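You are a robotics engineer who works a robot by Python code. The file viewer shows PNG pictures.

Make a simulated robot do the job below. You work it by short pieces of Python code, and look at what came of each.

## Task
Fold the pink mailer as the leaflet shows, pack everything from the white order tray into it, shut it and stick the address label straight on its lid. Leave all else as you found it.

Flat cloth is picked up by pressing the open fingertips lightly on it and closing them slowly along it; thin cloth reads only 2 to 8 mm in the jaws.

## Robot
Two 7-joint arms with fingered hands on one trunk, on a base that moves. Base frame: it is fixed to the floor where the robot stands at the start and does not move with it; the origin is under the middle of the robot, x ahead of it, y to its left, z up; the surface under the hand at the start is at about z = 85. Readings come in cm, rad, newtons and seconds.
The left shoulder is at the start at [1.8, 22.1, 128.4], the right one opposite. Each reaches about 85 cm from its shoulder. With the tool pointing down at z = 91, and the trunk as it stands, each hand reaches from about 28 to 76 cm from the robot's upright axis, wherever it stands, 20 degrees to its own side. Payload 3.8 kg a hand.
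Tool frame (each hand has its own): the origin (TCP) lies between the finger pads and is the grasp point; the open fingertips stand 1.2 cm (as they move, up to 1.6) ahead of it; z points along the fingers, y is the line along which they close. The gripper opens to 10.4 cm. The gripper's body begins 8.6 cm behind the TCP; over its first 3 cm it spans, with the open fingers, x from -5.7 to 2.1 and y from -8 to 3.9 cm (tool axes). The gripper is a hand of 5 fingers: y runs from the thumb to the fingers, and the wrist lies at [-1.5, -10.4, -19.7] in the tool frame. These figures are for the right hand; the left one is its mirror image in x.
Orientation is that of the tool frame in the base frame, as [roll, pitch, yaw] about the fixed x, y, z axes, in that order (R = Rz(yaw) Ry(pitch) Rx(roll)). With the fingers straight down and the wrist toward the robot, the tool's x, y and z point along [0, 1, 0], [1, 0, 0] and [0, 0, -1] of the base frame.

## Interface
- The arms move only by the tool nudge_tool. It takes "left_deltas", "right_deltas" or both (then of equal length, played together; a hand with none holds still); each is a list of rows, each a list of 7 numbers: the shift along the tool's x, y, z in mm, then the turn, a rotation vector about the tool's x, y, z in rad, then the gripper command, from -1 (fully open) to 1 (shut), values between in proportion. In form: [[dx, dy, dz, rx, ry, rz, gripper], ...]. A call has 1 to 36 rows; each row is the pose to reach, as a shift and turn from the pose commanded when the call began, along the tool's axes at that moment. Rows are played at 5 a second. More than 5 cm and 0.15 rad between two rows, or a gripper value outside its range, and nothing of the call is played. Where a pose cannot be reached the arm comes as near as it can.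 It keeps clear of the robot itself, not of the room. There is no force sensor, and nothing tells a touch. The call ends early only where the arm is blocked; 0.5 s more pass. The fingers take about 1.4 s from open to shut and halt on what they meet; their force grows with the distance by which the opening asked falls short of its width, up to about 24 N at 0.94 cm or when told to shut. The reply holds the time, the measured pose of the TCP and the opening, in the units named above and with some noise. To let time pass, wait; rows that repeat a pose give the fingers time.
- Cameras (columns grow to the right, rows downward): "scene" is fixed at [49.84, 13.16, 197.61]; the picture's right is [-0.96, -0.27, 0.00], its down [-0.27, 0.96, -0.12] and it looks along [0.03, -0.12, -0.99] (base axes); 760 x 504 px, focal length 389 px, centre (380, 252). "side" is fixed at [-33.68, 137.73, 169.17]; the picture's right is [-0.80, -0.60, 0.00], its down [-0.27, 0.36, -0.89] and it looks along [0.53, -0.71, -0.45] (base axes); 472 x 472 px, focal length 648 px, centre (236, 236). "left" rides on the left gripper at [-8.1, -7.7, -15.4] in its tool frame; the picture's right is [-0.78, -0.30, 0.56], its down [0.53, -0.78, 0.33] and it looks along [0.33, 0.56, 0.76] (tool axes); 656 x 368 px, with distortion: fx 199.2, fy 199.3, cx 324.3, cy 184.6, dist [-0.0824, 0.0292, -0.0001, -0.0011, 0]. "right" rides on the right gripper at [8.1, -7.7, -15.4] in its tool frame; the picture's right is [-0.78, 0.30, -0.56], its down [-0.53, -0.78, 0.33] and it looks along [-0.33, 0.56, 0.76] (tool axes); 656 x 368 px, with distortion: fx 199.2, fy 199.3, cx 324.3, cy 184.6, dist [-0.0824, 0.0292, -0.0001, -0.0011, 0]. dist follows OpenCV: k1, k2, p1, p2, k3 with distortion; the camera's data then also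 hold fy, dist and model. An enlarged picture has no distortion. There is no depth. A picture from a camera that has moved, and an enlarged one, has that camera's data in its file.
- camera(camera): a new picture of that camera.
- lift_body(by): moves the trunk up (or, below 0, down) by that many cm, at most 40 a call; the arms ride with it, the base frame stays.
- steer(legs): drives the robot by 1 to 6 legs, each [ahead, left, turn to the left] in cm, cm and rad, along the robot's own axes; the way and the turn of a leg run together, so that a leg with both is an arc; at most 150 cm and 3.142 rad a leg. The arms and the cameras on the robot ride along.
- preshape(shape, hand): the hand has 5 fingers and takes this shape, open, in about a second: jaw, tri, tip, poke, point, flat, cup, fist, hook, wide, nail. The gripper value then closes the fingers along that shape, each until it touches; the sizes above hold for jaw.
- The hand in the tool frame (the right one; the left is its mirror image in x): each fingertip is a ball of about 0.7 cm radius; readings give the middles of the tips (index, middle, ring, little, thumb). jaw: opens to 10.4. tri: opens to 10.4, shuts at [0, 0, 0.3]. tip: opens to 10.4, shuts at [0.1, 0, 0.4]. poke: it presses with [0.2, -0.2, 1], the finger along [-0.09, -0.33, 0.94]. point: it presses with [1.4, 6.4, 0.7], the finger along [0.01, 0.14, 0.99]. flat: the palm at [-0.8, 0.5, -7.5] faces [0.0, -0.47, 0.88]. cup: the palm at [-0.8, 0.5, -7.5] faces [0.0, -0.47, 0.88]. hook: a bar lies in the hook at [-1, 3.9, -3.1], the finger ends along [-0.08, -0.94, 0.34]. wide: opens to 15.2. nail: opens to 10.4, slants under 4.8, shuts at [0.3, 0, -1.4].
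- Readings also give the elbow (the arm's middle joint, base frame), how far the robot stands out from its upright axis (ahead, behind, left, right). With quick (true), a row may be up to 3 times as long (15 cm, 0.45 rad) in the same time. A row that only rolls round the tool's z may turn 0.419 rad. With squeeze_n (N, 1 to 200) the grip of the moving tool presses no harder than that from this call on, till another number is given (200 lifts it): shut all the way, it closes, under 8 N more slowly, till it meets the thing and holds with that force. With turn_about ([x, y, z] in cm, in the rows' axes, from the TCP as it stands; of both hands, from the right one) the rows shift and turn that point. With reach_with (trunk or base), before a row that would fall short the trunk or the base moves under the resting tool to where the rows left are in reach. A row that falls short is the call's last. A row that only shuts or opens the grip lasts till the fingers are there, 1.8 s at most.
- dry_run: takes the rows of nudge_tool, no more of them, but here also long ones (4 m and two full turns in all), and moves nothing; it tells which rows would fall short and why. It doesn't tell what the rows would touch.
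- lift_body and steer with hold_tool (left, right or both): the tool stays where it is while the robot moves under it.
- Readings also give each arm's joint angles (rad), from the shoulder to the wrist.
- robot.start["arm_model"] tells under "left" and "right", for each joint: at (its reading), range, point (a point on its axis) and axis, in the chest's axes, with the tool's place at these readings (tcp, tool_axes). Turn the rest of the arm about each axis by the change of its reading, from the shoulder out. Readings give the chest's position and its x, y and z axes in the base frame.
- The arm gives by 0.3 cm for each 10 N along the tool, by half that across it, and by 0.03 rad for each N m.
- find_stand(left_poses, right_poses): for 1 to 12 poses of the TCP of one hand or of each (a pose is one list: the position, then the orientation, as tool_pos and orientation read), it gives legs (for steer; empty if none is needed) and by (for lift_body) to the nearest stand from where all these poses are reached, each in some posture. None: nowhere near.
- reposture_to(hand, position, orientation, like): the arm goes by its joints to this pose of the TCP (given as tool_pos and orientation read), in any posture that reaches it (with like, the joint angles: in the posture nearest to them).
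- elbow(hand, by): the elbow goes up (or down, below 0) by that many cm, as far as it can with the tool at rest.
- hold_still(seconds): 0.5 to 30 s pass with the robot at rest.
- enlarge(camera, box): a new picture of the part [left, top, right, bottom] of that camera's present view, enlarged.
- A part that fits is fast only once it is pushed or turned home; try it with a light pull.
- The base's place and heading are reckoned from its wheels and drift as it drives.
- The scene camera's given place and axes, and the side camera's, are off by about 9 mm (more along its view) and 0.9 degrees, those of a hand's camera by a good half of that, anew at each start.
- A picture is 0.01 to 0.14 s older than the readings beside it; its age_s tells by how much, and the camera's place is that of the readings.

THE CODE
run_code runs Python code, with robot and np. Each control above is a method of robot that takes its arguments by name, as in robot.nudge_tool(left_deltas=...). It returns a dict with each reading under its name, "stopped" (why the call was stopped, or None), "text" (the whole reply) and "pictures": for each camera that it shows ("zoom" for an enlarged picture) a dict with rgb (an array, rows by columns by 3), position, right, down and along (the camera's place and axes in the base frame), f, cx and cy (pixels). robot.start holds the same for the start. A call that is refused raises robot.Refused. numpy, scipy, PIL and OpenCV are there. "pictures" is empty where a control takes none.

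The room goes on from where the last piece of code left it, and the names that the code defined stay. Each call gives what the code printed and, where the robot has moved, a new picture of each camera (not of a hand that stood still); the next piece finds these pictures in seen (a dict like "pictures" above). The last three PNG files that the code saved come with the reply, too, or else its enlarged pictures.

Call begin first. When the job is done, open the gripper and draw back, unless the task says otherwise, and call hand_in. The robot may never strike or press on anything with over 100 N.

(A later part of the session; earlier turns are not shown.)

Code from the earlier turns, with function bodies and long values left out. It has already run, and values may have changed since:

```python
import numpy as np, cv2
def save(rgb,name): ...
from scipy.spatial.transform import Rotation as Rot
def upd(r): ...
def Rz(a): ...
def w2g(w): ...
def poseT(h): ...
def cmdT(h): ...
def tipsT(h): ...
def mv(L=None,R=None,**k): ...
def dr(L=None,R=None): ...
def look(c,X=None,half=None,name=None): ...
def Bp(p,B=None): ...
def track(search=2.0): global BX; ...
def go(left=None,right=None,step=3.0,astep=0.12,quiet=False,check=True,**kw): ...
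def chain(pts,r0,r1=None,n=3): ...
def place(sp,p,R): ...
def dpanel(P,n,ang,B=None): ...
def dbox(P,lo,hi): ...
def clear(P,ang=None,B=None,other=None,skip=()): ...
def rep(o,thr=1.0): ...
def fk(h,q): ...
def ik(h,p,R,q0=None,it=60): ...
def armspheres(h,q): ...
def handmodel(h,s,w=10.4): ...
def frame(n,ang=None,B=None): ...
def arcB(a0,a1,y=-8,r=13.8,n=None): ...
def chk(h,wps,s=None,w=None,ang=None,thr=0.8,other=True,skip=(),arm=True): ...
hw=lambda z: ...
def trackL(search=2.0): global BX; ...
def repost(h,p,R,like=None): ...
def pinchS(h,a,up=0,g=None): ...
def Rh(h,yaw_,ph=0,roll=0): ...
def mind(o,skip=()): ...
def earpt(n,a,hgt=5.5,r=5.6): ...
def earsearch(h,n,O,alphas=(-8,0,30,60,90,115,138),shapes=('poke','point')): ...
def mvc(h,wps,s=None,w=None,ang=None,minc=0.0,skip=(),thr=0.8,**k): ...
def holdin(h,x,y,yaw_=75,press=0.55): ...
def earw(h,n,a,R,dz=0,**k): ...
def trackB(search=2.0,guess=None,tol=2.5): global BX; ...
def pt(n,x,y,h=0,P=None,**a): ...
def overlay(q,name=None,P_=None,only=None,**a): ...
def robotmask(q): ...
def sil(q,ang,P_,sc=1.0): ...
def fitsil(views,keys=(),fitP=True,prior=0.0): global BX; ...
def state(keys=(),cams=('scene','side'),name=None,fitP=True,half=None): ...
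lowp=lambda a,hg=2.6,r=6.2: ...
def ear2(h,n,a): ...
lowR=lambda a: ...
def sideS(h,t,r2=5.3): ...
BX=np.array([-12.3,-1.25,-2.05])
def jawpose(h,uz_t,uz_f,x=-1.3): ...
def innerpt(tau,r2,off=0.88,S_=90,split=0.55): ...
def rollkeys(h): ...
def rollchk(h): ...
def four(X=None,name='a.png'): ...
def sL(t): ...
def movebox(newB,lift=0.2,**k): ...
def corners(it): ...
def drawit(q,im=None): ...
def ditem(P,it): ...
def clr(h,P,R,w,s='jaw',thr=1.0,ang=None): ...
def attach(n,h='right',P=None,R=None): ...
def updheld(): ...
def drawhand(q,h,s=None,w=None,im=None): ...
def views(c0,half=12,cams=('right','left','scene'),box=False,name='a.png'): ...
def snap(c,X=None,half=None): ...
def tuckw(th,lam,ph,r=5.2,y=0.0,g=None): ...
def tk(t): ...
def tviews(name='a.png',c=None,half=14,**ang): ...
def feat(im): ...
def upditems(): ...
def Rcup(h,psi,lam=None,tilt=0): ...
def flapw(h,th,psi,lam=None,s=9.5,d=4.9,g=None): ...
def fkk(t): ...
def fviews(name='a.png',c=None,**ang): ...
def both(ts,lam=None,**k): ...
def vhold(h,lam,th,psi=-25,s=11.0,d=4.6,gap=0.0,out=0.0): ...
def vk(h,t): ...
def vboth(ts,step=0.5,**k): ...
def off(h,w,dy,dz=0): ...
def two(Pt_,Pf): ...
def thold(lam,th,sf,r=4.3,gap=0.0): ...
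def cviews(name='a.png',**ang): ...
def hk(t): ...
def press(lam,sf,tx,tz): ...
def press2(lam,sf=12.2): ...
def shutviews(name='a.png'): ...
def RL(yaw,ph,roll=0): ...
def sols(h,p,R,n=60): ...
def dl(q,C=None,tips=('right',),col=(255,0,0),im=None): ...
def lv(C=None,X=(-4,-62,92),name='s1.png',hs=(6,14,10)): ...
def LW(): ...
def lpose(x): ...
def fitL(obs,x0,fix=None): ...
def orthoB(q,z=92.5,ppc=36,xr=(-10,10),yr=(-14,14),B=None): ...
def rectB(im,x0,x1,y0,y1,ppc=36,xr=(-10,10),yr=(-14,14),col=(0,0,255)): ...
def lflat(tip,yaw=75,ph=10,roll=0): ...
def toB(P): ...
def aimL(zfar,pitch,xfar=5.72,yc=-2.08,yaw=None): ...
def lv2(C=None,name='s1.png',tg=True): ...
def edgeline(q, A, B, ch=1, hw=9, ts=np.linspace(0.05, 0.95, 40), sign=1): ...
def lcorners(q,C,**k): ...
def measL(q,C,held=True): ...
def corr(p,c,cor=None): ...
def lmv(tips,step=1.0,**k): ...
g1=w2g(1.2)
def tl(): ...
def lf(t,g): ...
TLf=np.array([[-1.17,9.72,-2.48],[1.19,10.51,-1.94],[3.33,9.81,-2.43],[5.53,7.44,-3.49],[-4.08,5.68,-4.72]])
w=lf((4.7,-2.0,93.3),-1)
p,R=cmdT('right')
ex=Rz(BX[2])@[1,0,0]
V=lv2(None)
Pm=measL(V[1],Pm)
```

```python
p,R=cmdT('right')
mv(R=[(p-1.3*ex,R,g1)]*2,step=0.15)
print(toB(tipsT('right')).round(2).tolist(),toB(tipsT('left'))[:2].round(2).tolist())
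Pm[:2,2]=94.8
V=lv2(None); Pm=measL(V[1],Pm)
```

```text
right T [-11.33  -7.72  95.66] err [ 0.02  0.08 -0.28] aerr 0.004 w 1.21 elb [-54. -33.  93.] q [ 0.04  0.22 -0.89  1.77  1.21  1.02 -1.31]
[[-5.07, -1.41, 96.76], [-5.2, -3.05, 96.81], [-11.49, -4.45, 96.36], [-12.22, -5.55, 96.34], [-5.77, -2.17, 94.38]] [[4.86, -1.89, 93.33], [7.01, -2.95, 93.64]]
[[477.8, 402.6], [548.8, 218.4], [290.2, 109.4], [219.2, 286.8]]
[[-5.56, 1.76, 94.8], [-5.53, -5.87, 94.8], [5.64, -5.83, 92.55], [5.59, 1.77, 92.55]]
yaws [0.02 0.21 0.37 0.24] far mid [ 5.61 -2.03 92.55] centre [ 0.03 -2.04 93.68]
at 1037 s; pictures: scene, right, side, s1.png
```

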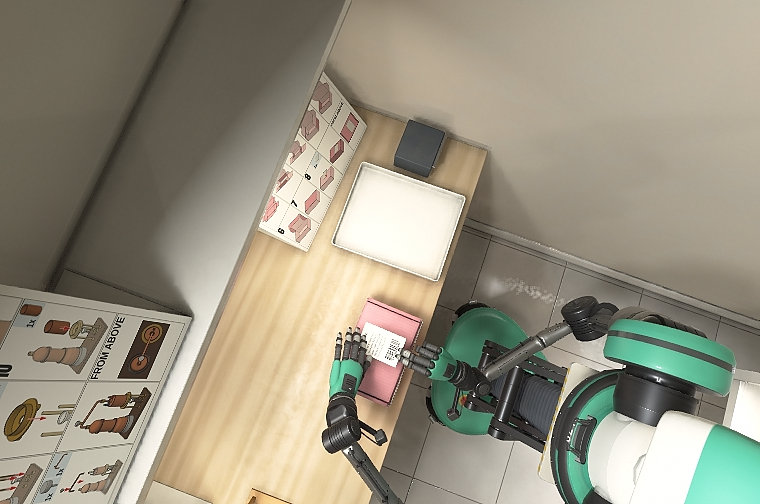

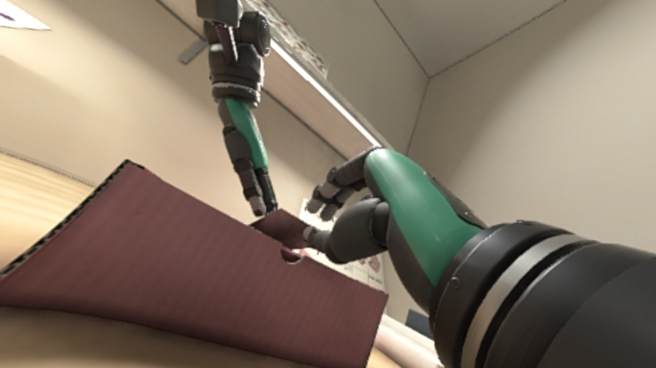

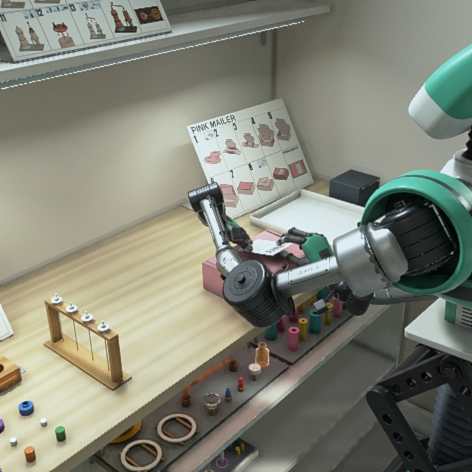

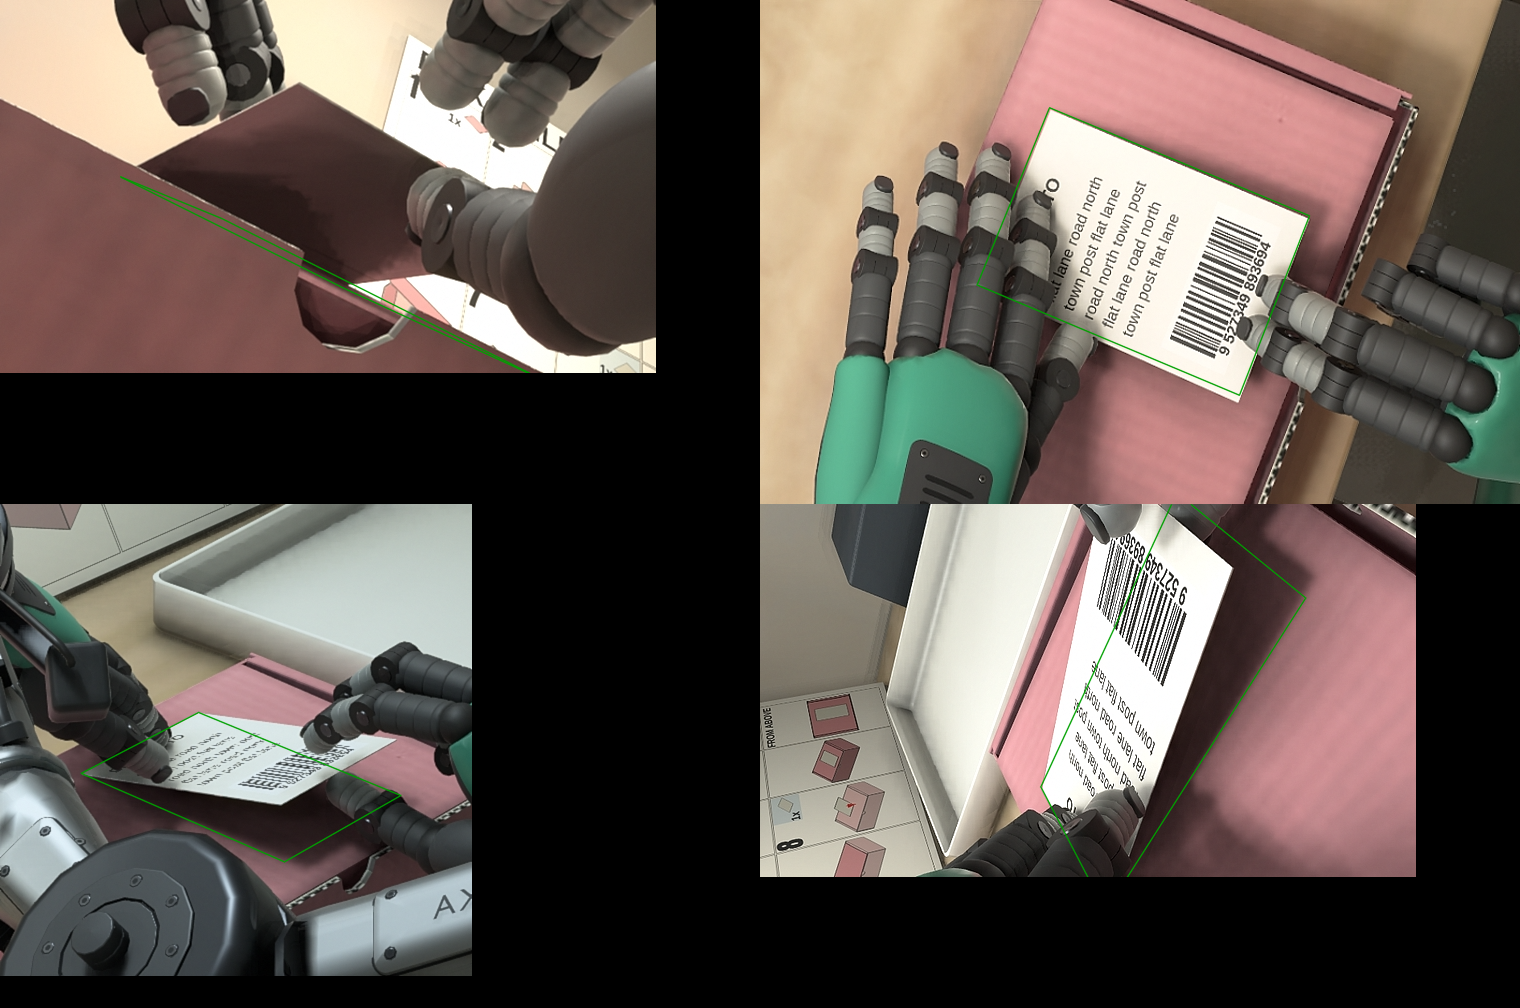

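```python
p,R=cmdT('right'); pm,Rm=poseT('right'); tht=(np.array(tipsT('right'))[4]-pm)@Rm; th=p+R@tht
ey=R[:,0]; R2=Rot.from_rotvec(ey*np.radians(20)).as_matrix()@R
wp=[]
for t in (0.25,0.5,0.75,1,1):
    Rt=Rot.from_rotvec(ey*np.radians(20*t)).as_matrix()@R; wp.append((th+[0,0,-0.85*t]-Rt@tht,Rt,g1))
print(R2[:,2])
mvc('right',wp,w=1.2,step=0.2,astep=0.04,thr=2,minc=-0.1)
print(toB(tipsT('right')).round(2).tolist(),toB(tipsT('left'))[:2].round(2).tolist())
Pm[:2,2]=94.1
V=lv2(None); Pm=measL(V[1],Pm)
```

```text
[ 0.83 -0.07 -0.55]
right 5 steps; reach 39.0 42.4 {'F': (0.37, -8, 3), 'lid': (0.52, -6, 3), 'tuck': (0.55, -7, 3)}
right T [-10.79  -7.76  94.9 ] err [ 0.12  0.07 -0.13] aerr 0.006 w 1.29 elb [-54. -32.  93.] q [ 0.03  0.2  -0.85  1.97  1.75  0.95 -1.79]
[[-4.21, -1.45, 95.69], [-4.32, -3.09, 95.76], [-10.39, -4.49, 97.45], [-11.09, -5.59, 97.66], [-5.83, -2.17, 93.6]] [[4.62, -1.96, 93.38], [6.79, -2.93, 93.58]]
[[480.2, 401.7], [550.9, 219.1], [289.9, 109.6], [221.1, 287.9]]
[[-5.7, 1.78, 94.1], [-5.68, -5.85, 94.1], [5.65, -5.82, 92.55], [5.5, 1.78, 92.55]]
yaws [0.03 0.16 1.11 0.16] far mid [ 5.57 -2.02 92.55] centre [-0.06 -2.03 93.33]
at 1039 s; pictures: scene, right, side, s1.png
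```

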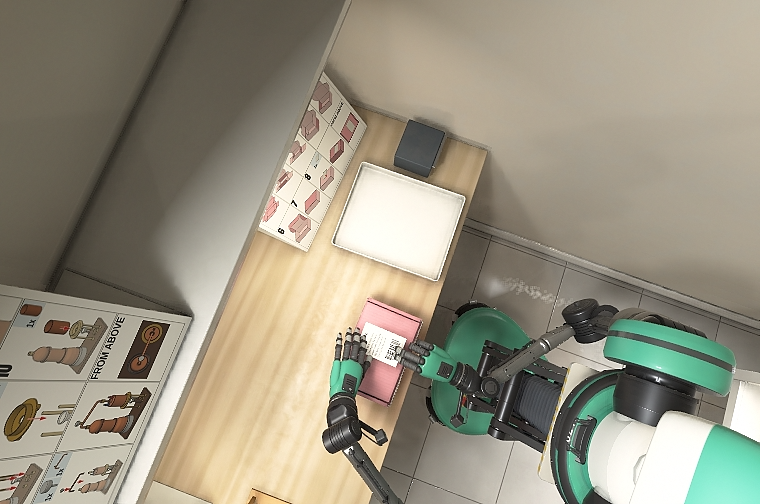

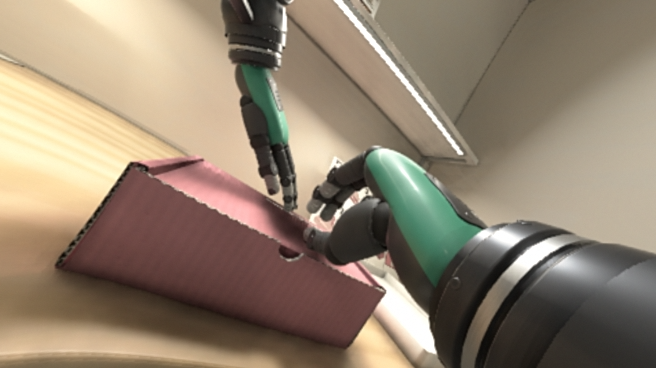

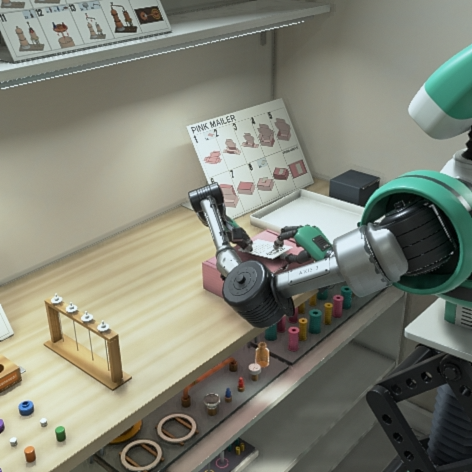

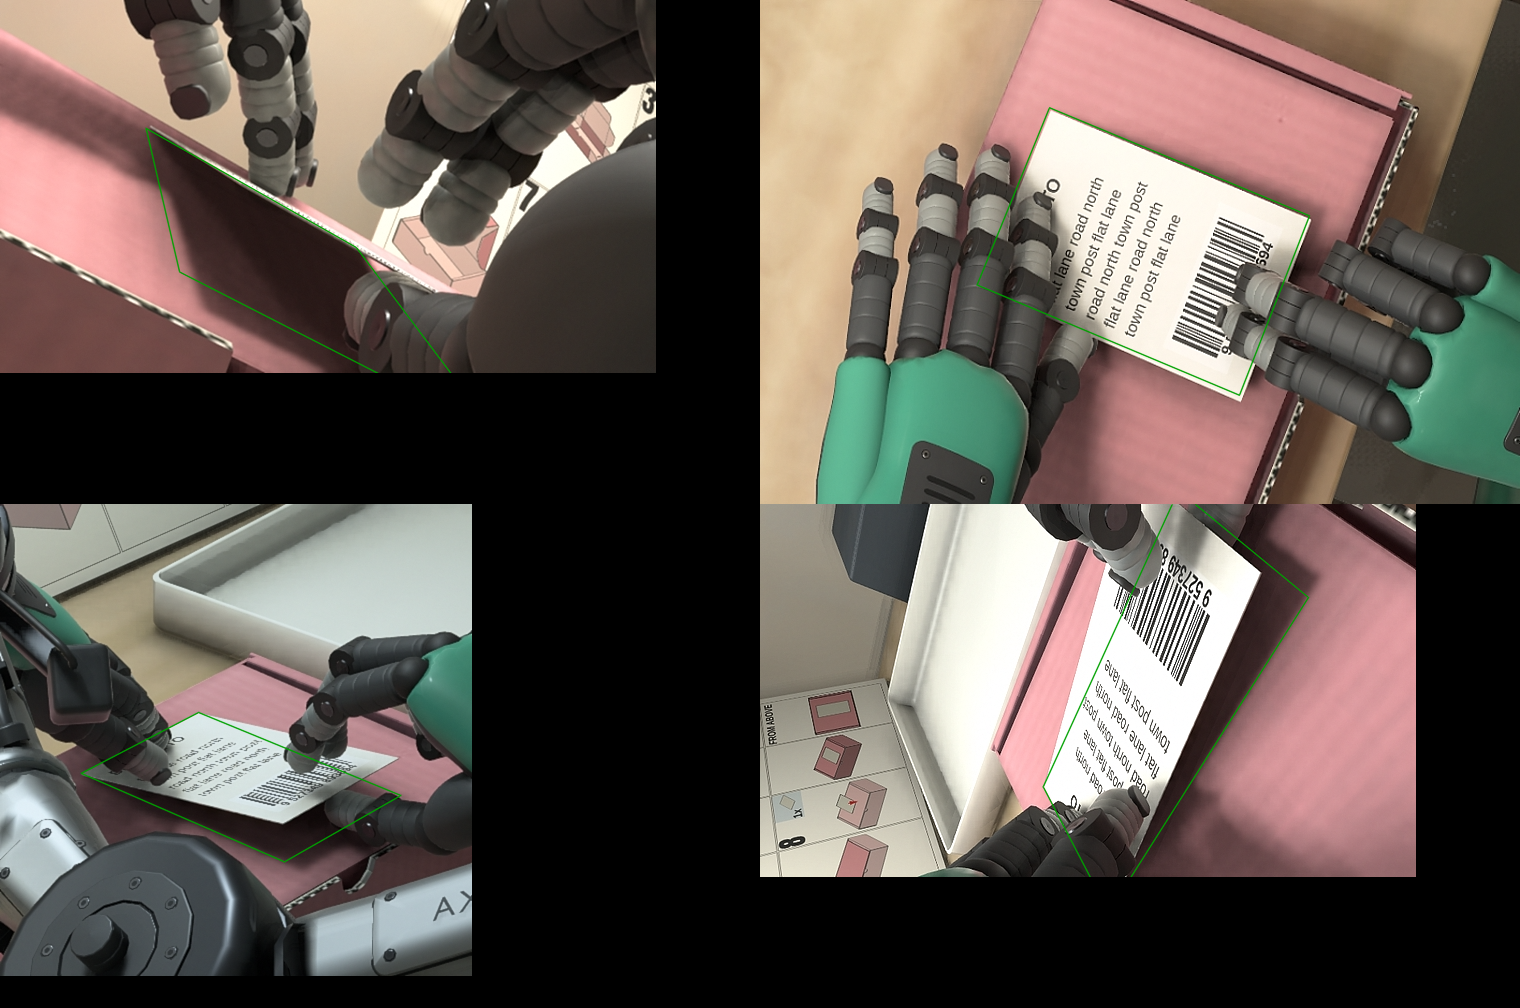

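```python
p,R=cmdT('right')
mv(R=[(p-1.8*ex,R,g1)]*2,step=0.12)
print(toB(tipsT('right')).round(2).tolist(),toB(tipsT('left'))[:2].round(2).tolist())
Pm[:2,2]=92.4
V=lv2(None); Pm=measL(V[1],Pm)
```

```text
right T [-12.6   -7.56  95.  ] err [ 0.11  0.2  -0.03] aerr 0.008 w 1.28 elb [-56. -32.  93.] q [-0.01  0.22 -0.87  2.    1.71  0.98 -1.79]
[[-6.02, -1.32, 95.79], [-6.13, -2.96, 95.87], [-12.21, -4.35, 97.54], [-12.91, -5.45, 97.75], [-7.64, -2.04, 93.7]] [[4.68, -1.91, 93.12], [6.85, -2.89, 93.31]]
[[486.7, 390.2], [550.2, 209.5], [287.4, 111.9], [221.7, 291.4]]
[[-5.95, 1.46, 92.4], [-5.68, -6.12, 92.4], [5.7, -5.7, 92.55], [5.42, 1.9, 92.55]]
yaws [2.2  2.14 2.14 2.  ] far mid [ 5.56 -1.9  92.55] centre [-0.13 -2.11 92.48]
at 1043 s; pictures: scene, right, side, s1.png
```

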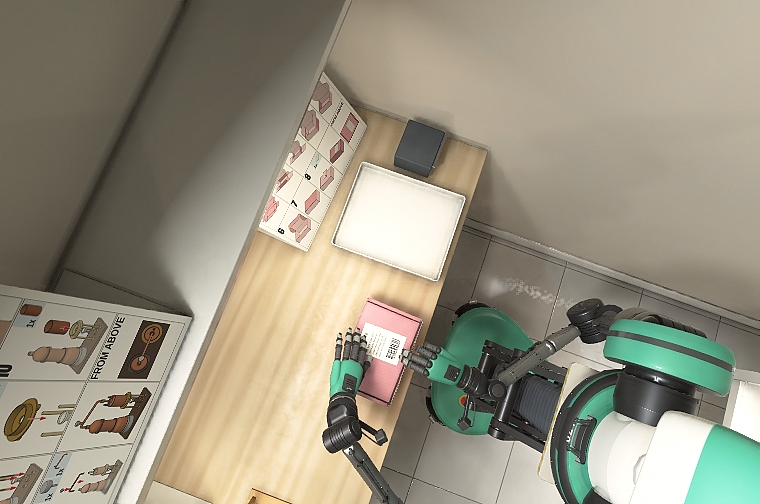

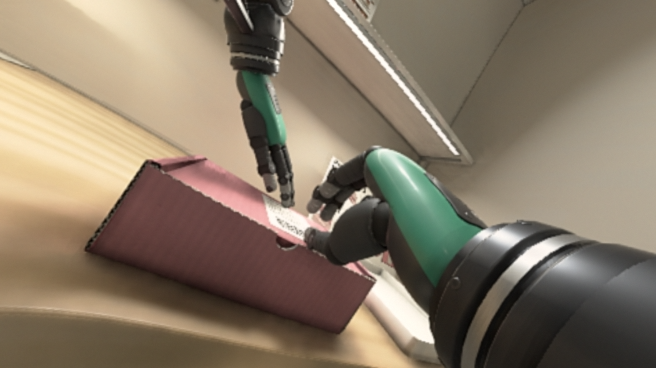

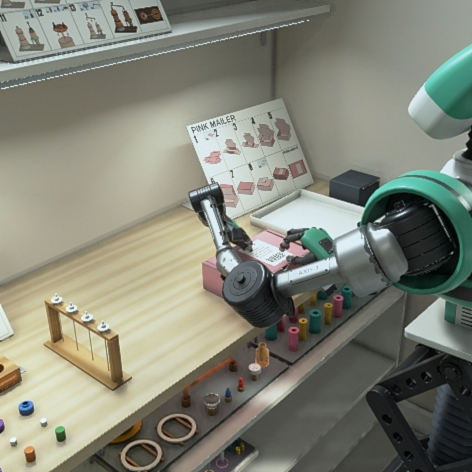

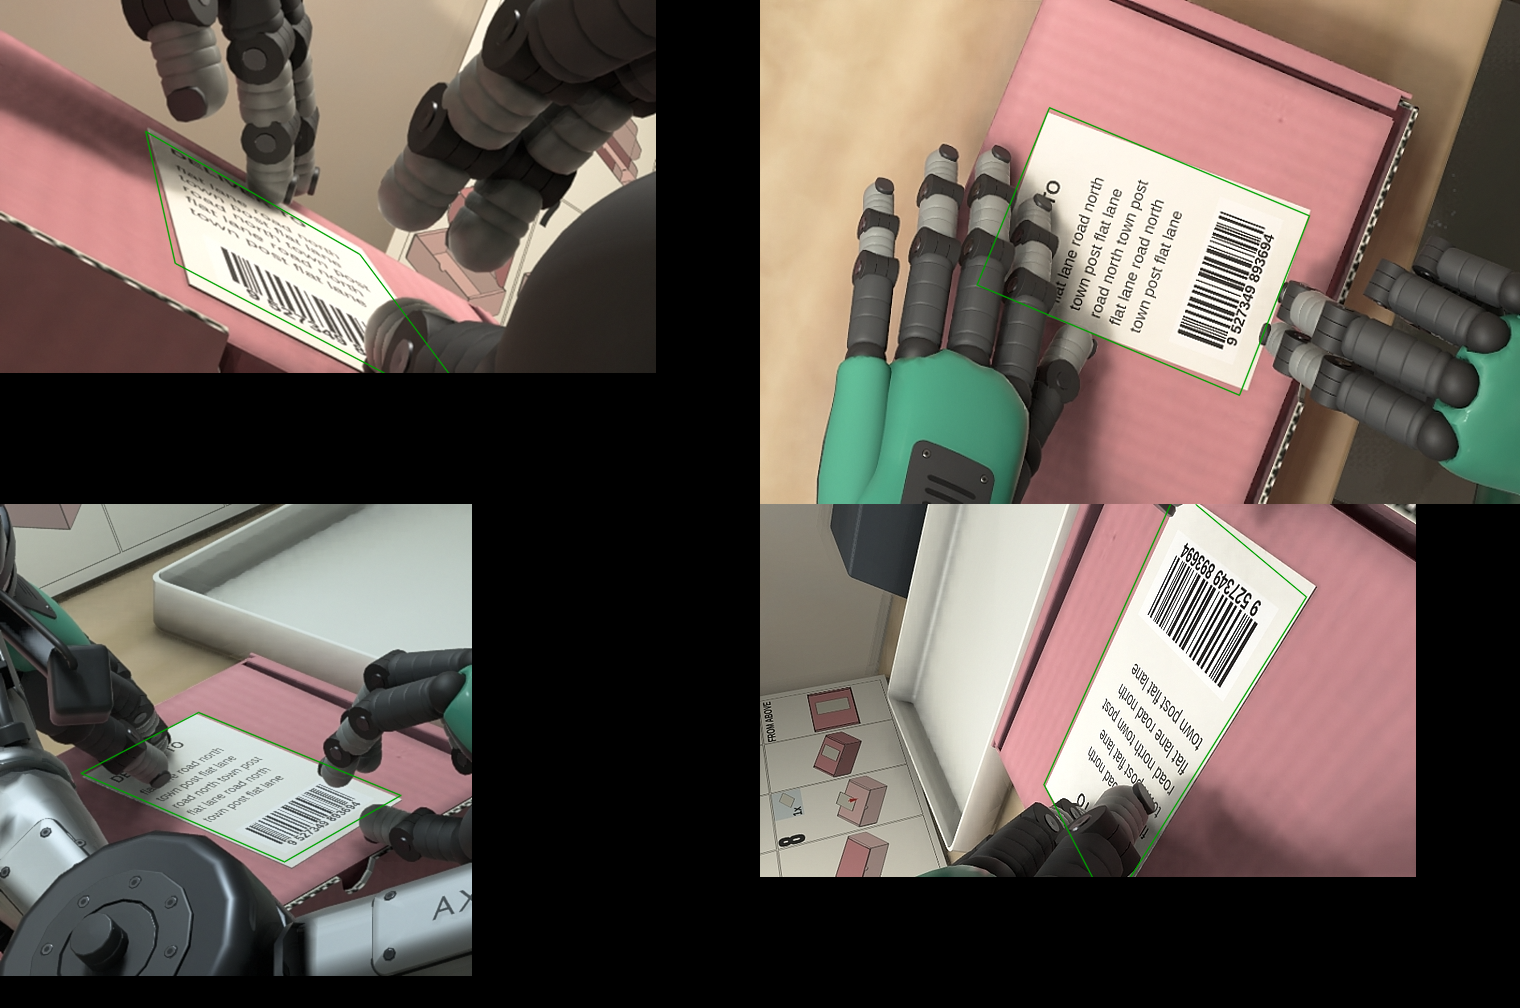

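```python
mv(L=[lf((4.95,-2.0,92.95),-1)]*2,step=0.08)
print(toB(tipsT('left'))[:2].round(2).tolist())
V=lv2(None); Pm=measL(V[1],Pm)
```

```text
left T [ 2.25  1.66 92.58] err [ 0.06 -0.05  0.12] aerr 0.007 w 0.0 elb [-31.  27. 108.] q [ 1.02  0.47 -0.86  1.34  1.23 -1.23 -1.21]
[[5.08, -1.94, 93.11], [7.16, -2.97, 93.41]]
[[486.6, 390.3], [550.2, 209.7], [287.5, 111.8], [221.6, 291.2]]
[[-5.94, 1.47, 92.4], [-5.69, -6.12, 92.4], [5.7, -5.7, 92.55], [5.43, 1.89, 92.55]]
yaws [2.14 2.08 2.04 1.95] far mid [ 5.56 -1.91 92.55] centre [-0.12 -2.11 92.48]
at 1044 s; pictures: scene, left, side, s1.png
```

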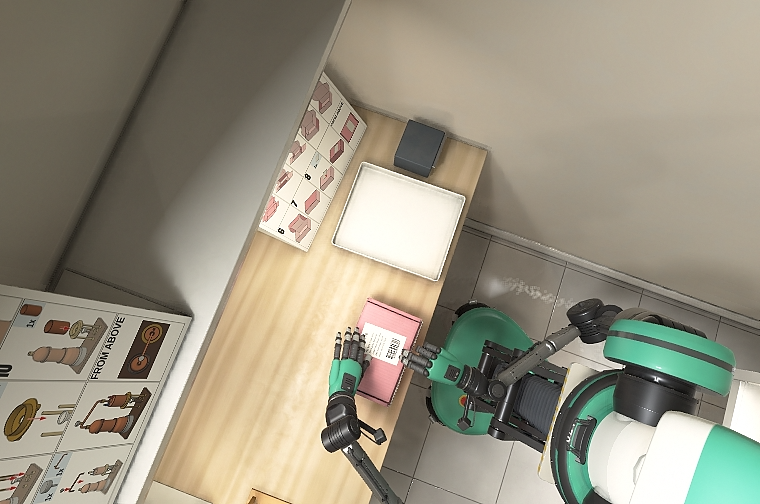

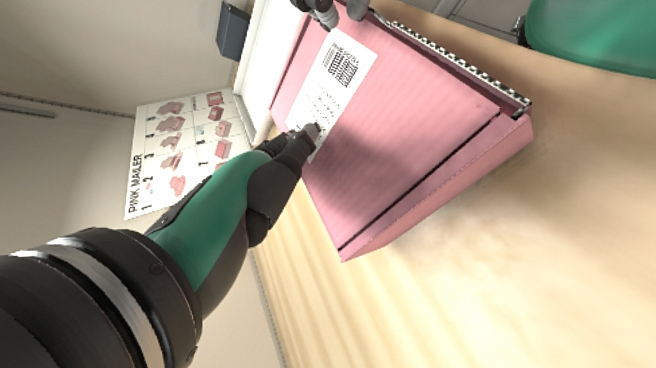

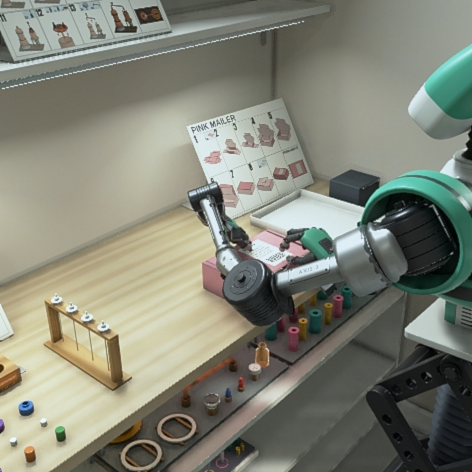

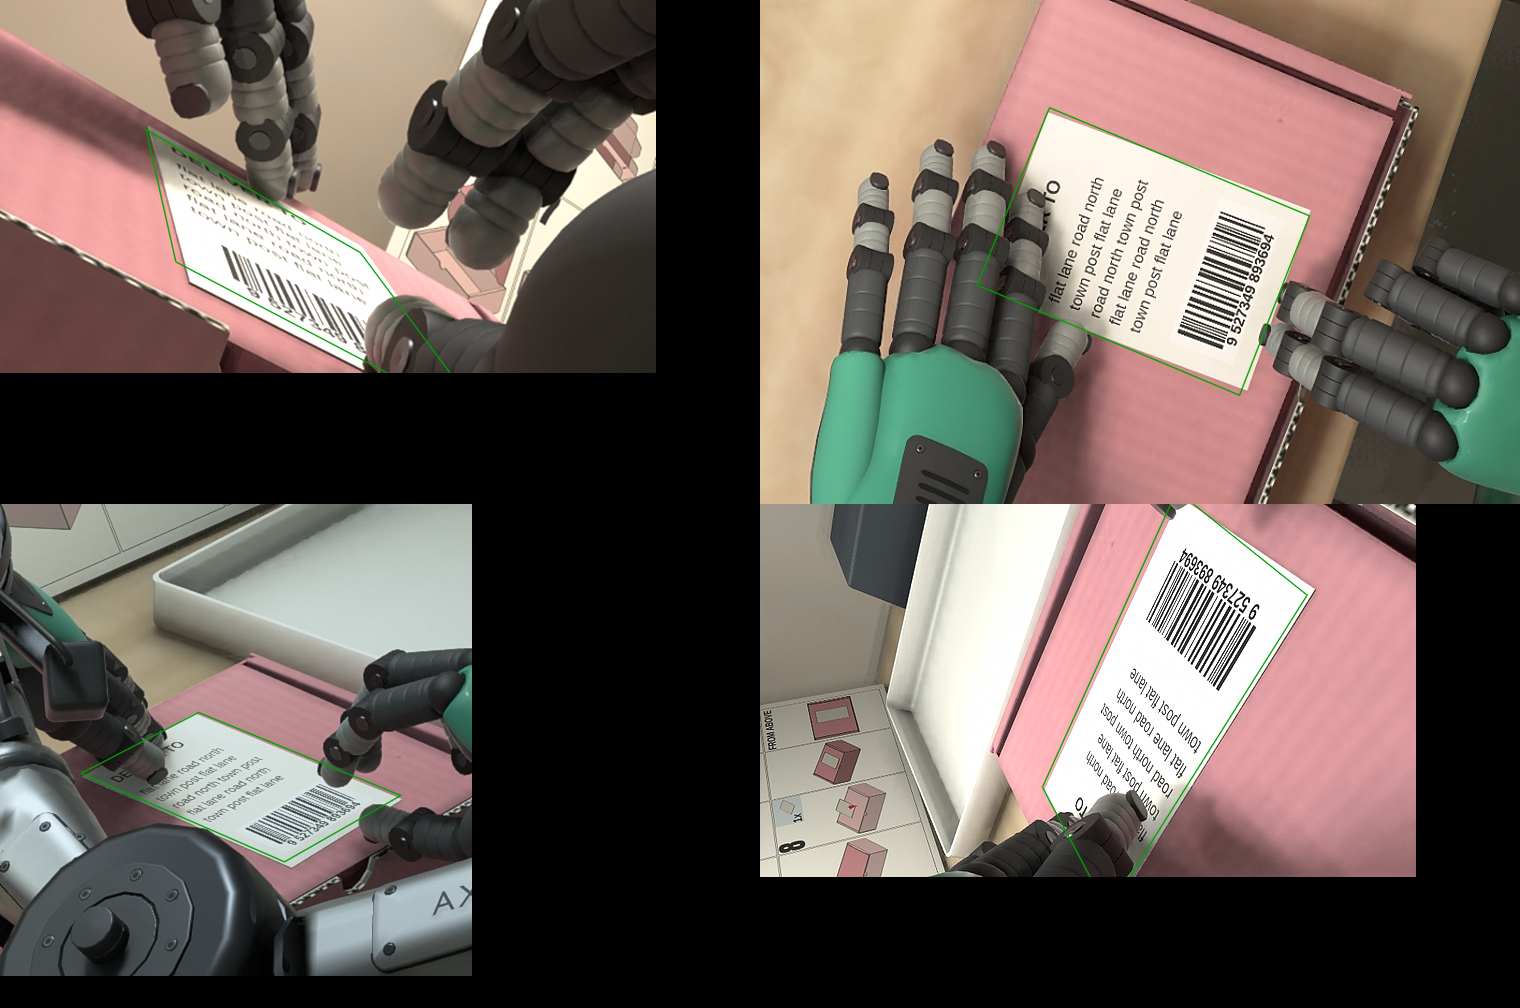

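```python
LF=dict(yaw=92,ph=0,roll=20)
mv(L=[lf((4.95,-2.0,93.8),-1),lf((2.5,-2.0,93.8),-1),lf((2.5,-2.0,93.4),-1)],step=0.5,astep=0.05,quiet=True)
mv(L=[lf((2.5,-2.0,92.8),-1)]*2,step=0.15); print(toB(tipsT('left'))[[0,1,4]].round(2).tolist())
mv(L=[lf((3.1,-2.0,92.8),-1)]*2,step=0.12); print(toB(tipsT('left'))[[0,1,4]].round(2).tolist())
V=lv2(None); Pm=measL(V[1],Pm)
```

```text
left T [-0.22  1.51 91.07] err [ 0.11 -0.14  0.2 ] aerr 0.003 w 0.0 elb [-33.  28. 106.] q [ 0.92  0.54 -0.81  1.42  1.35 -1.17 -1.22]
[[2.72, -2.2, 93.07], [4.85, -3.01, 93.34], [-0.69, 1.97, 94.17]]
left T [ 0.18  1.5  90.87] err [-0.09 -0.13  0.  ] aerr 0.007 w 0.0 elb [-33.  28. 106.] q [ 0.93  0.52 -0.81  1.38  1.35 -1.17 -1.24]
[[3.01, -2.09, 92.81], [5.23, -3.0, 93.18], [-0.29, 2.0, 94.01]]
[[486.6, 390.3], [550.2, 209.6], [286.8, 111.6], [223.2, 291.7]]
[[-5.94, 1.47, 92.4], [-5.68, -6.12, 92.4], [5.73, -5.7, 92.55], [5.36, 1.88, 92.55]]
yaws [2.12 2.1  2.78 1.96] far mid [ 5.55 -1.91 92.55] centre [-0.13 -2.12 92.48]
at 1049 s; pictures: scene, left, side, s1.png
```

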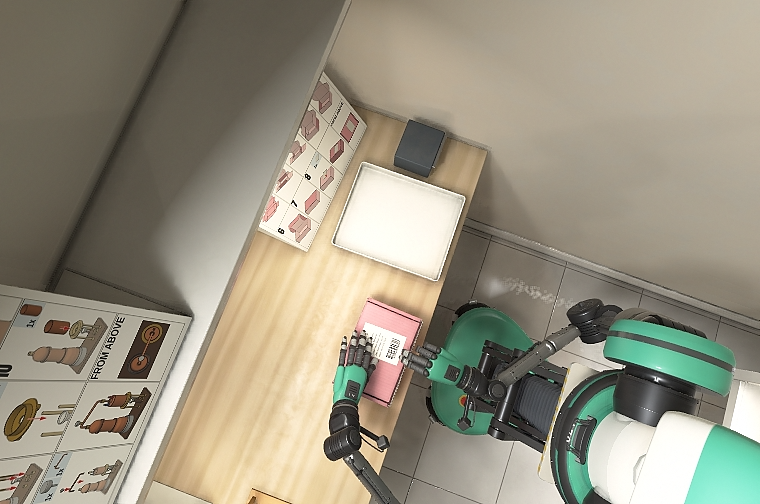

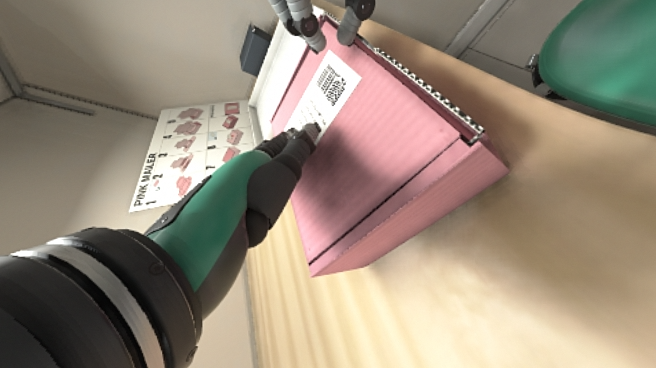

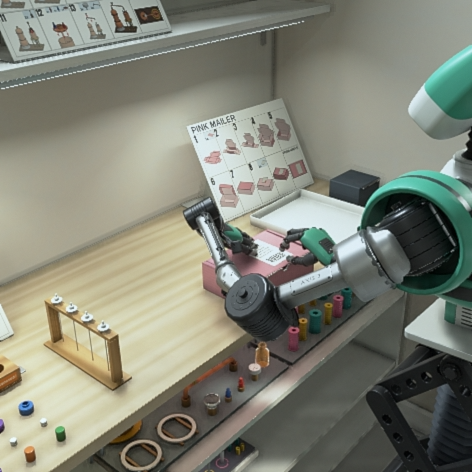

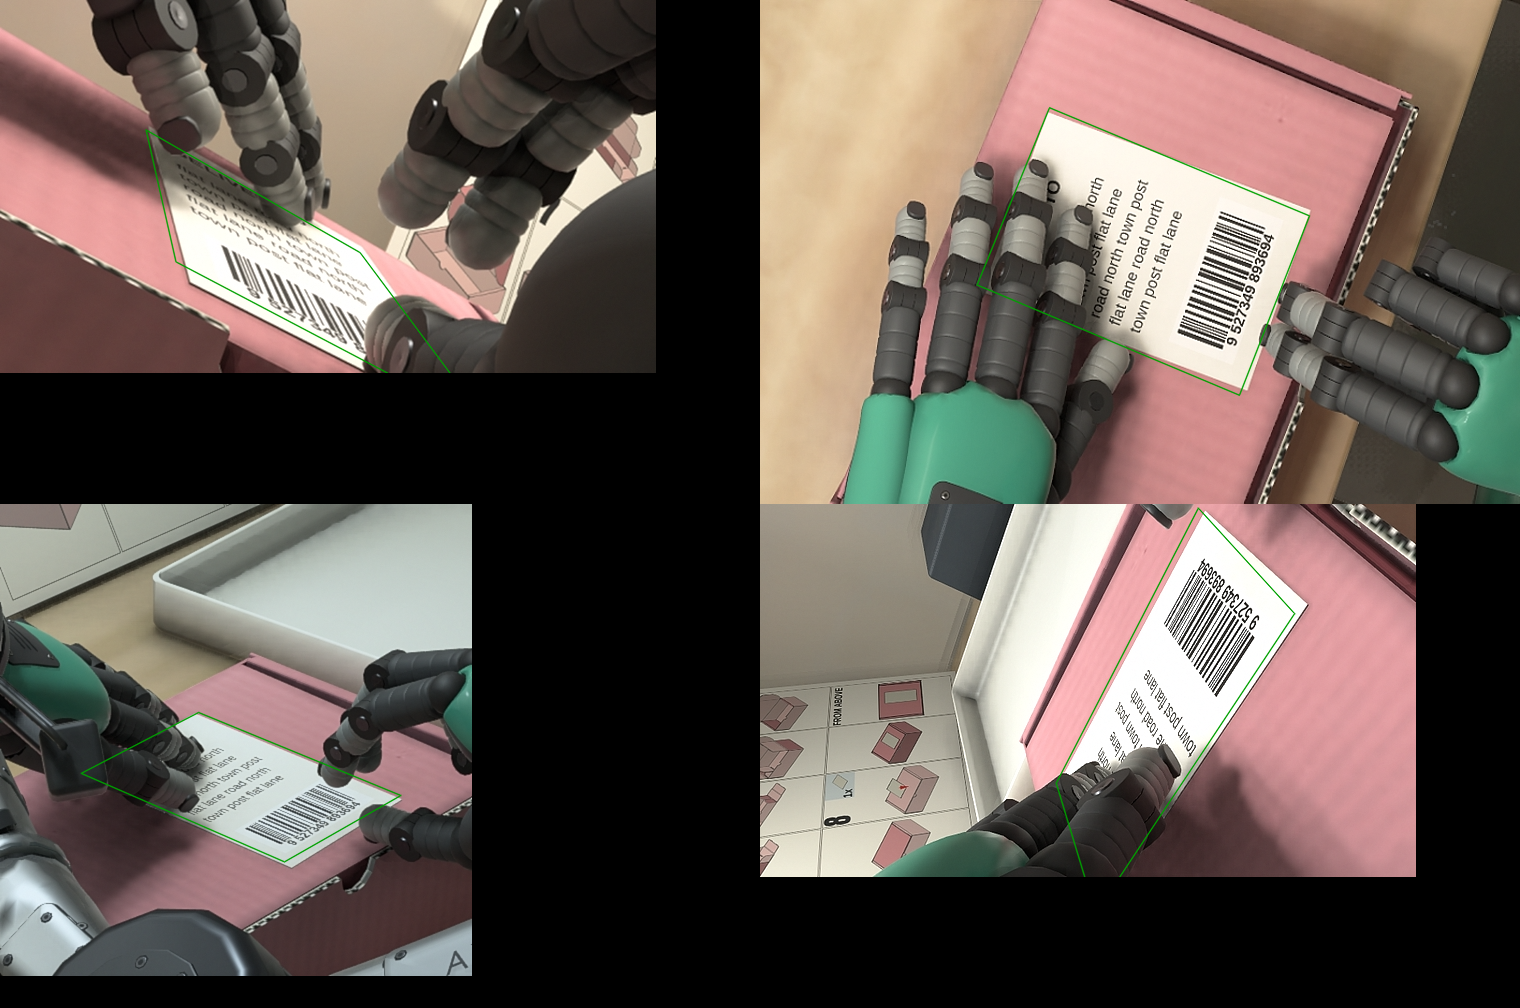

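```python
def avgtip(n=4):
    o=[]
    for _ in range(n):
        upd(robot.hold_still(seconds=0.5)); o.append(toB(tipsT('left'))[0])
    return np.mean(o,0)
xx=3.1
for z,x2 in((92.68,2.4),(92.55,3.1),(92.4,2.4)):
    mv(L=[lf((xx,-2.0,z),-1)]*2,step=0.1,quiet=True); t0=avgtip(3)
    mv(L=[lf((x2,-2.0,z),-1)]*2,step=0.12,quiet=True); t1=avgtip(3); xx=x2
    print(z,t0.round(2),t1.round(2))
    q=look('scene',Bp([0,-2,94.5]),15); Pn=measL(q,Pm)
    if np.abs(Pn[:2]-Pm[:2]).max()>0.08: print('moved'); break
save(q['rgb'],'a.png')
```

```text
92.68 [ 2.98 -2.   92.86] [ 2.43 -1.94 93.05]
[[486.6, 390.3], [550.2, 209.7], [287.4, 111.7], [222.0, 291.2]]
[[-5.94, 1.47, 92.4], [-5.69, -6.12, 92.4], [5.7, -5.7, 92.55], [5.41, 1.89, 92.55]]
yaws [2.13 2.08 2.2  1.96] far mid [ 5.56 -1.91 92.55] centre [-0.13 -2.12 92.48]
92.55 [ 2.22 -2.01 92.93] [ 3.02 -2.02 93.04]
[[486.6, 390.2], [550.2, 209.5], [287.0, 111.7], [223.5, 291.8]]
[[-5.94, 1.46, 92.4], [-5.68, -6.12, 92.4], [5.72, -5.7, 92.55], [5.35, 1.88, 92.55]]
yaws [2.13 2.13 2.79 1.99] far mid [ 5.53 -1.91 92.55] centre [-0.14 -2.12 92.48]
92.4 [ 3.   -1.98 93.03] [ 2.59 -2.08 92.93]
[[486.7, 390.3], [550.2, 209.6], [287.4, 111.8], [221.9, 291.1]]
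[[-5.95, 1.46, 92.4], [-5.68, -6.12, 92.4], [5.7, -5.7, 92.55], [5.42, 1.88, 92.55]]
yaws [2.12 2.11 2.15 1.98] far mid [ 5.56 -1.91 92.55] centre [-0.13 -2.12 92.48]
at 1067 s; pictures: scene, left, side, a.png
```

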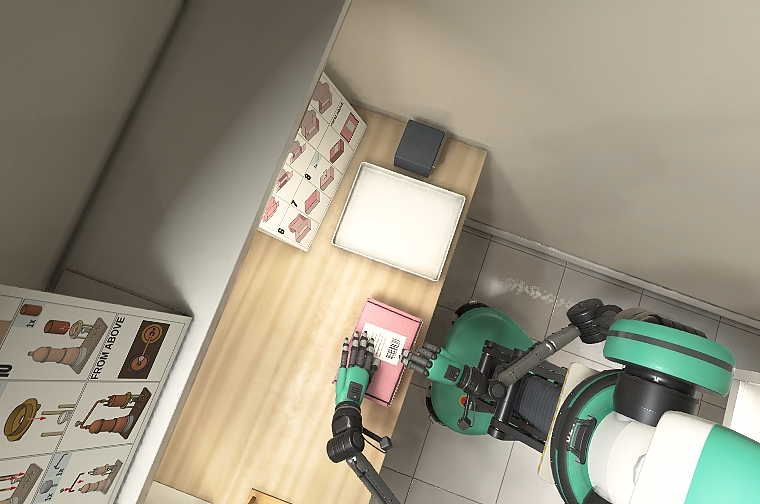

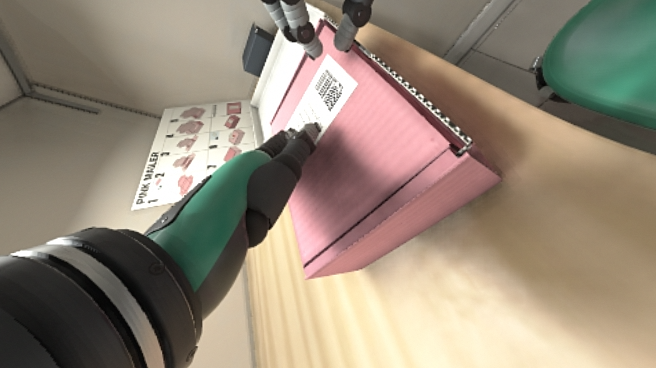

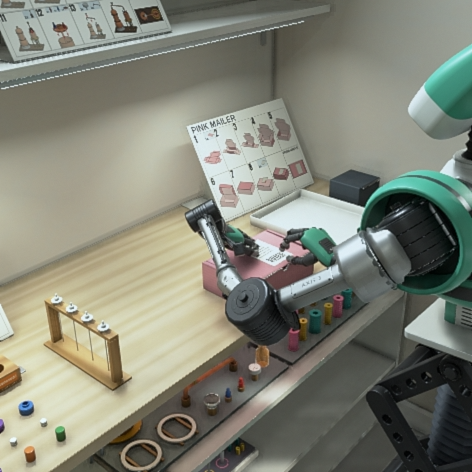

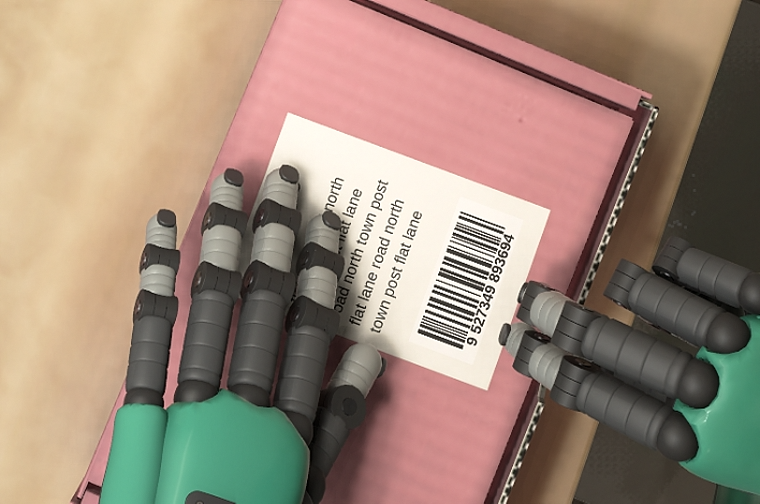

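```python
mv(L=[lf((2.4,-2.0,94),-1),lf((2.4,-1.0,98),-1),lf((3,8,102),-1)],step=1.5,quiet=True)
p,R=cmdT('right')
mv(R=[(p+[-0.5,0,4],R,g1)],step=1.5,quiet=True)
for ph in (35,25,15,5):
    for yaw in (0,20):
        print(ph,yaw); _=dr(R=[(Bp([-2,-2,99]),Rh('right',yaw,ph),1),(Bp([4,-4,93.5]),Rh('right',yaw,ph),1),(Bp([-4,0,93.5]),Rh('right',yaw,ph),1)])
Q1=look('scene',Bp([0,0,92.4]),24); im=orthoB(Q1); rectB(im,-5.715,5.715,-5.89,1.73,col=(0,160,0)); save(im,'o.png')
```

```text
35 0
6 rows: ['every row is in reach']
35 20
6 rows: ['right hand would fall short: row 2, 3, 4 (row 2: joint 5 at its end (1 is at the shoulder); short by 0.5 cm and 0.052 rad; another posture of the arm reaches the last pose; with reach_with the robot looks for a place from which the rows are in reach)']
25 0
6 rows: ['every row is in reach']
25 20
7 rows: ['right hand would fall short: row 3, 4, 5, 6, 7 (row 3: joint 5, 7 at its end (1 is at the shoulder); short by 1.0 cm and 0.105 rad; another posture of the arm reaches the last pose; with reach_with the robot looks for a place from which the rows are in reach)']
15 0
7 rows: ['every row is in reach']
15 20
7 rows: ['right hand would fall short: row 3, 4, 5, 6, 7 (row 3: joint 5, 7 at its end (1 is at the shoulder); short by 1.1 cm and 0.157 rad; another posture of the arm reaches the last pose; with reach_with the robot looks for a place from which the rows are in reach)']
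5 0
7 rows: ['every row is in reach']
5 20
8 rows: ['right hand would fall short: row 4, 5, 6, 7, 8 (row 4: joint 5, 7 at its end (1 is at the shoulder); short by 1.4 cm and 0.227 rad; another posture of the arm reaches the last pose; with reach_with the robot looks for a place from which the rows are in reach)']
at 1071 s; pictures: scene, right, left, side, o.png
```

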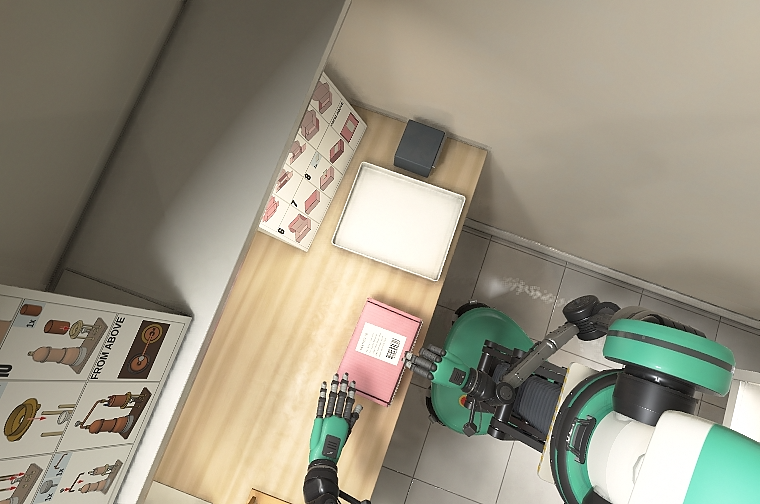

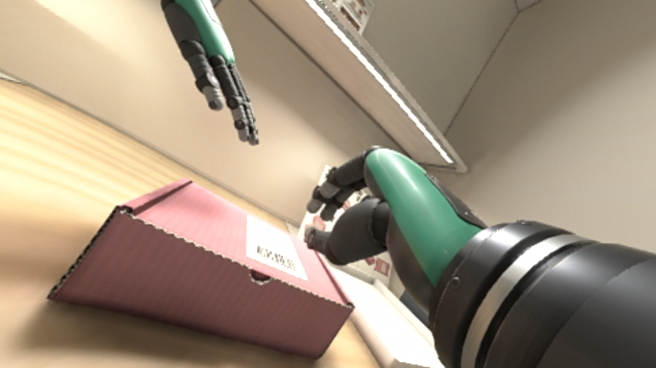

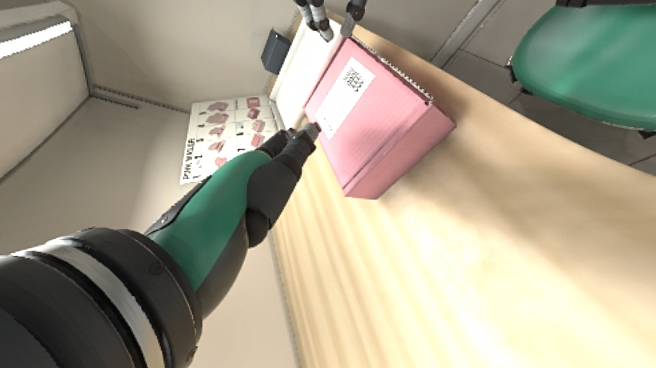

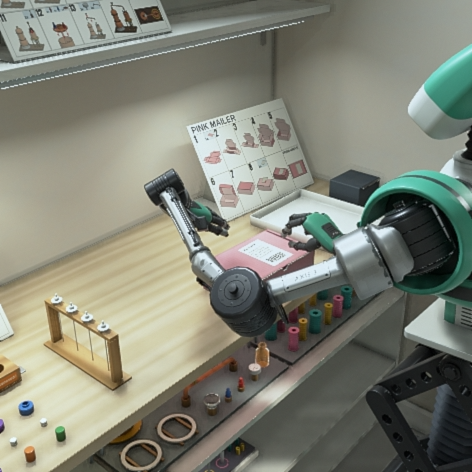

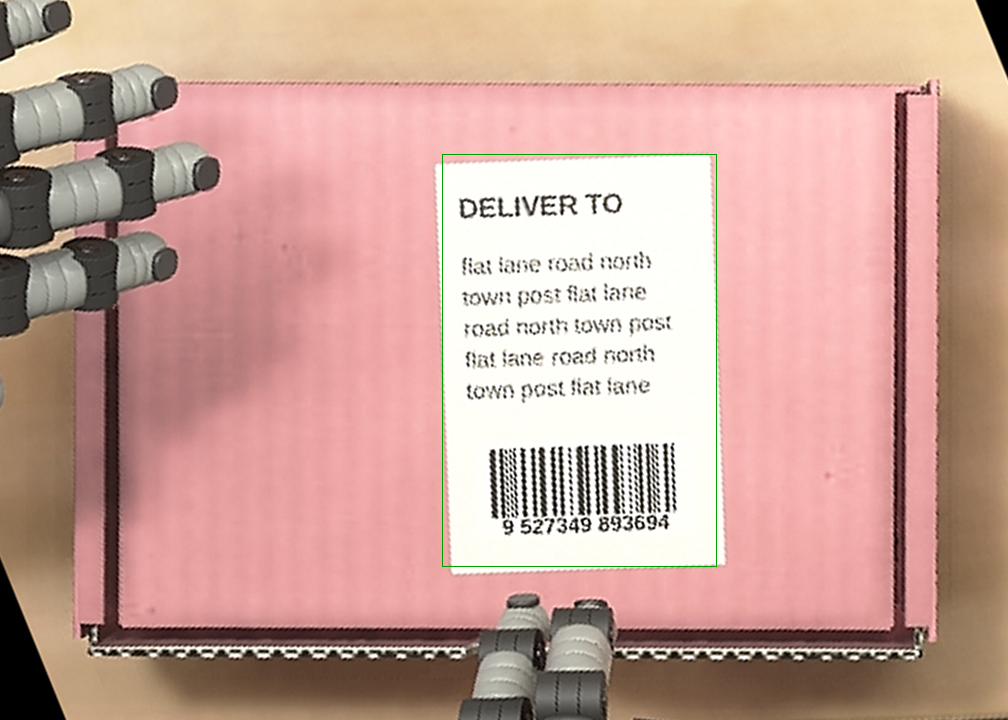

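```python
Rq=Rh('right',-10,12)
mv(R=[(Bp([-3,-2,99]),Rh('right',-10,35),1),(Bp([-0.3,-2.1,97]),Rq,1),(Bp([-0.3,-2.1,94.6]),Rq,1)],step=1.5,squeeze_n=200)
print(toB(tipsT('right'))[[0,1,4]].round(2).tolist())
def errR(n=3):
    o=[]
    for _ in range(n):
        upd(robot.hold_still(seconds=0.5)); o.append(poseT('right')[0]-cmdT('right')[0])
    return np.mean(o,0)
print(errR())
for z in (93.9,93.6,93.3,93.0,92.8):
    mv(R=[(Bp([-0.3,-2.1,z]),Rq,1)],step=0.15,quiet=True); e=errR(2); print(z,e.round(2),toB(tipsT('right'))[[0,1,4]].round(2).tolist())
    if e[2]>0.4: break
V=lv2(None,tg=False)
```

```text
right T [-5.66 -7.81 94.52] err [ 0.16  0.06 -0.08] aerr 0.010 w 0.0 elb [-41. -26.  96.] q [ 0.48 -0.02 -0.68  1.82  2.73  1.58 -2.35]
[[0.47, -1.15, 94.24], [-0.0, -3.0, 94.29], [-0.07, -2.02, 94.43]]
[ 0.15  0.06 -0.08]
93.9 [ 0.22  0.09 -0.01] [[0.54, -1.13, 93.62], [0.07, -2.97, 93.67], [-0.0, -1.99, 93.81]]
93.6 [ 0.09  0.09 -0.12] [[0.41, -1.12, 93.2], [-0.06, -2.96, 93.25], [-0.15, -1.86, 93.38]]
93.3 [0.06 0.16 0.15] [[0.29, -1.1, 93.13], [-0.12, -2.91, 93.21], [-0.12, -1.87, 93.39]]
93.0 [0.28 0.1  0.35] [[0.18, -1.24, 93.15], [-1.02, -2.77, 93.38], [0.84, -2.06, 93.81]]
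92.8 [0.28 0.33 0.58] [[0.24, -1.3, 93.12], [-0.98, -2.65, 93.47], [0.84, -2.05, 93.92]]
at 1084 s; pictures: scene, right, side, s1.png
```

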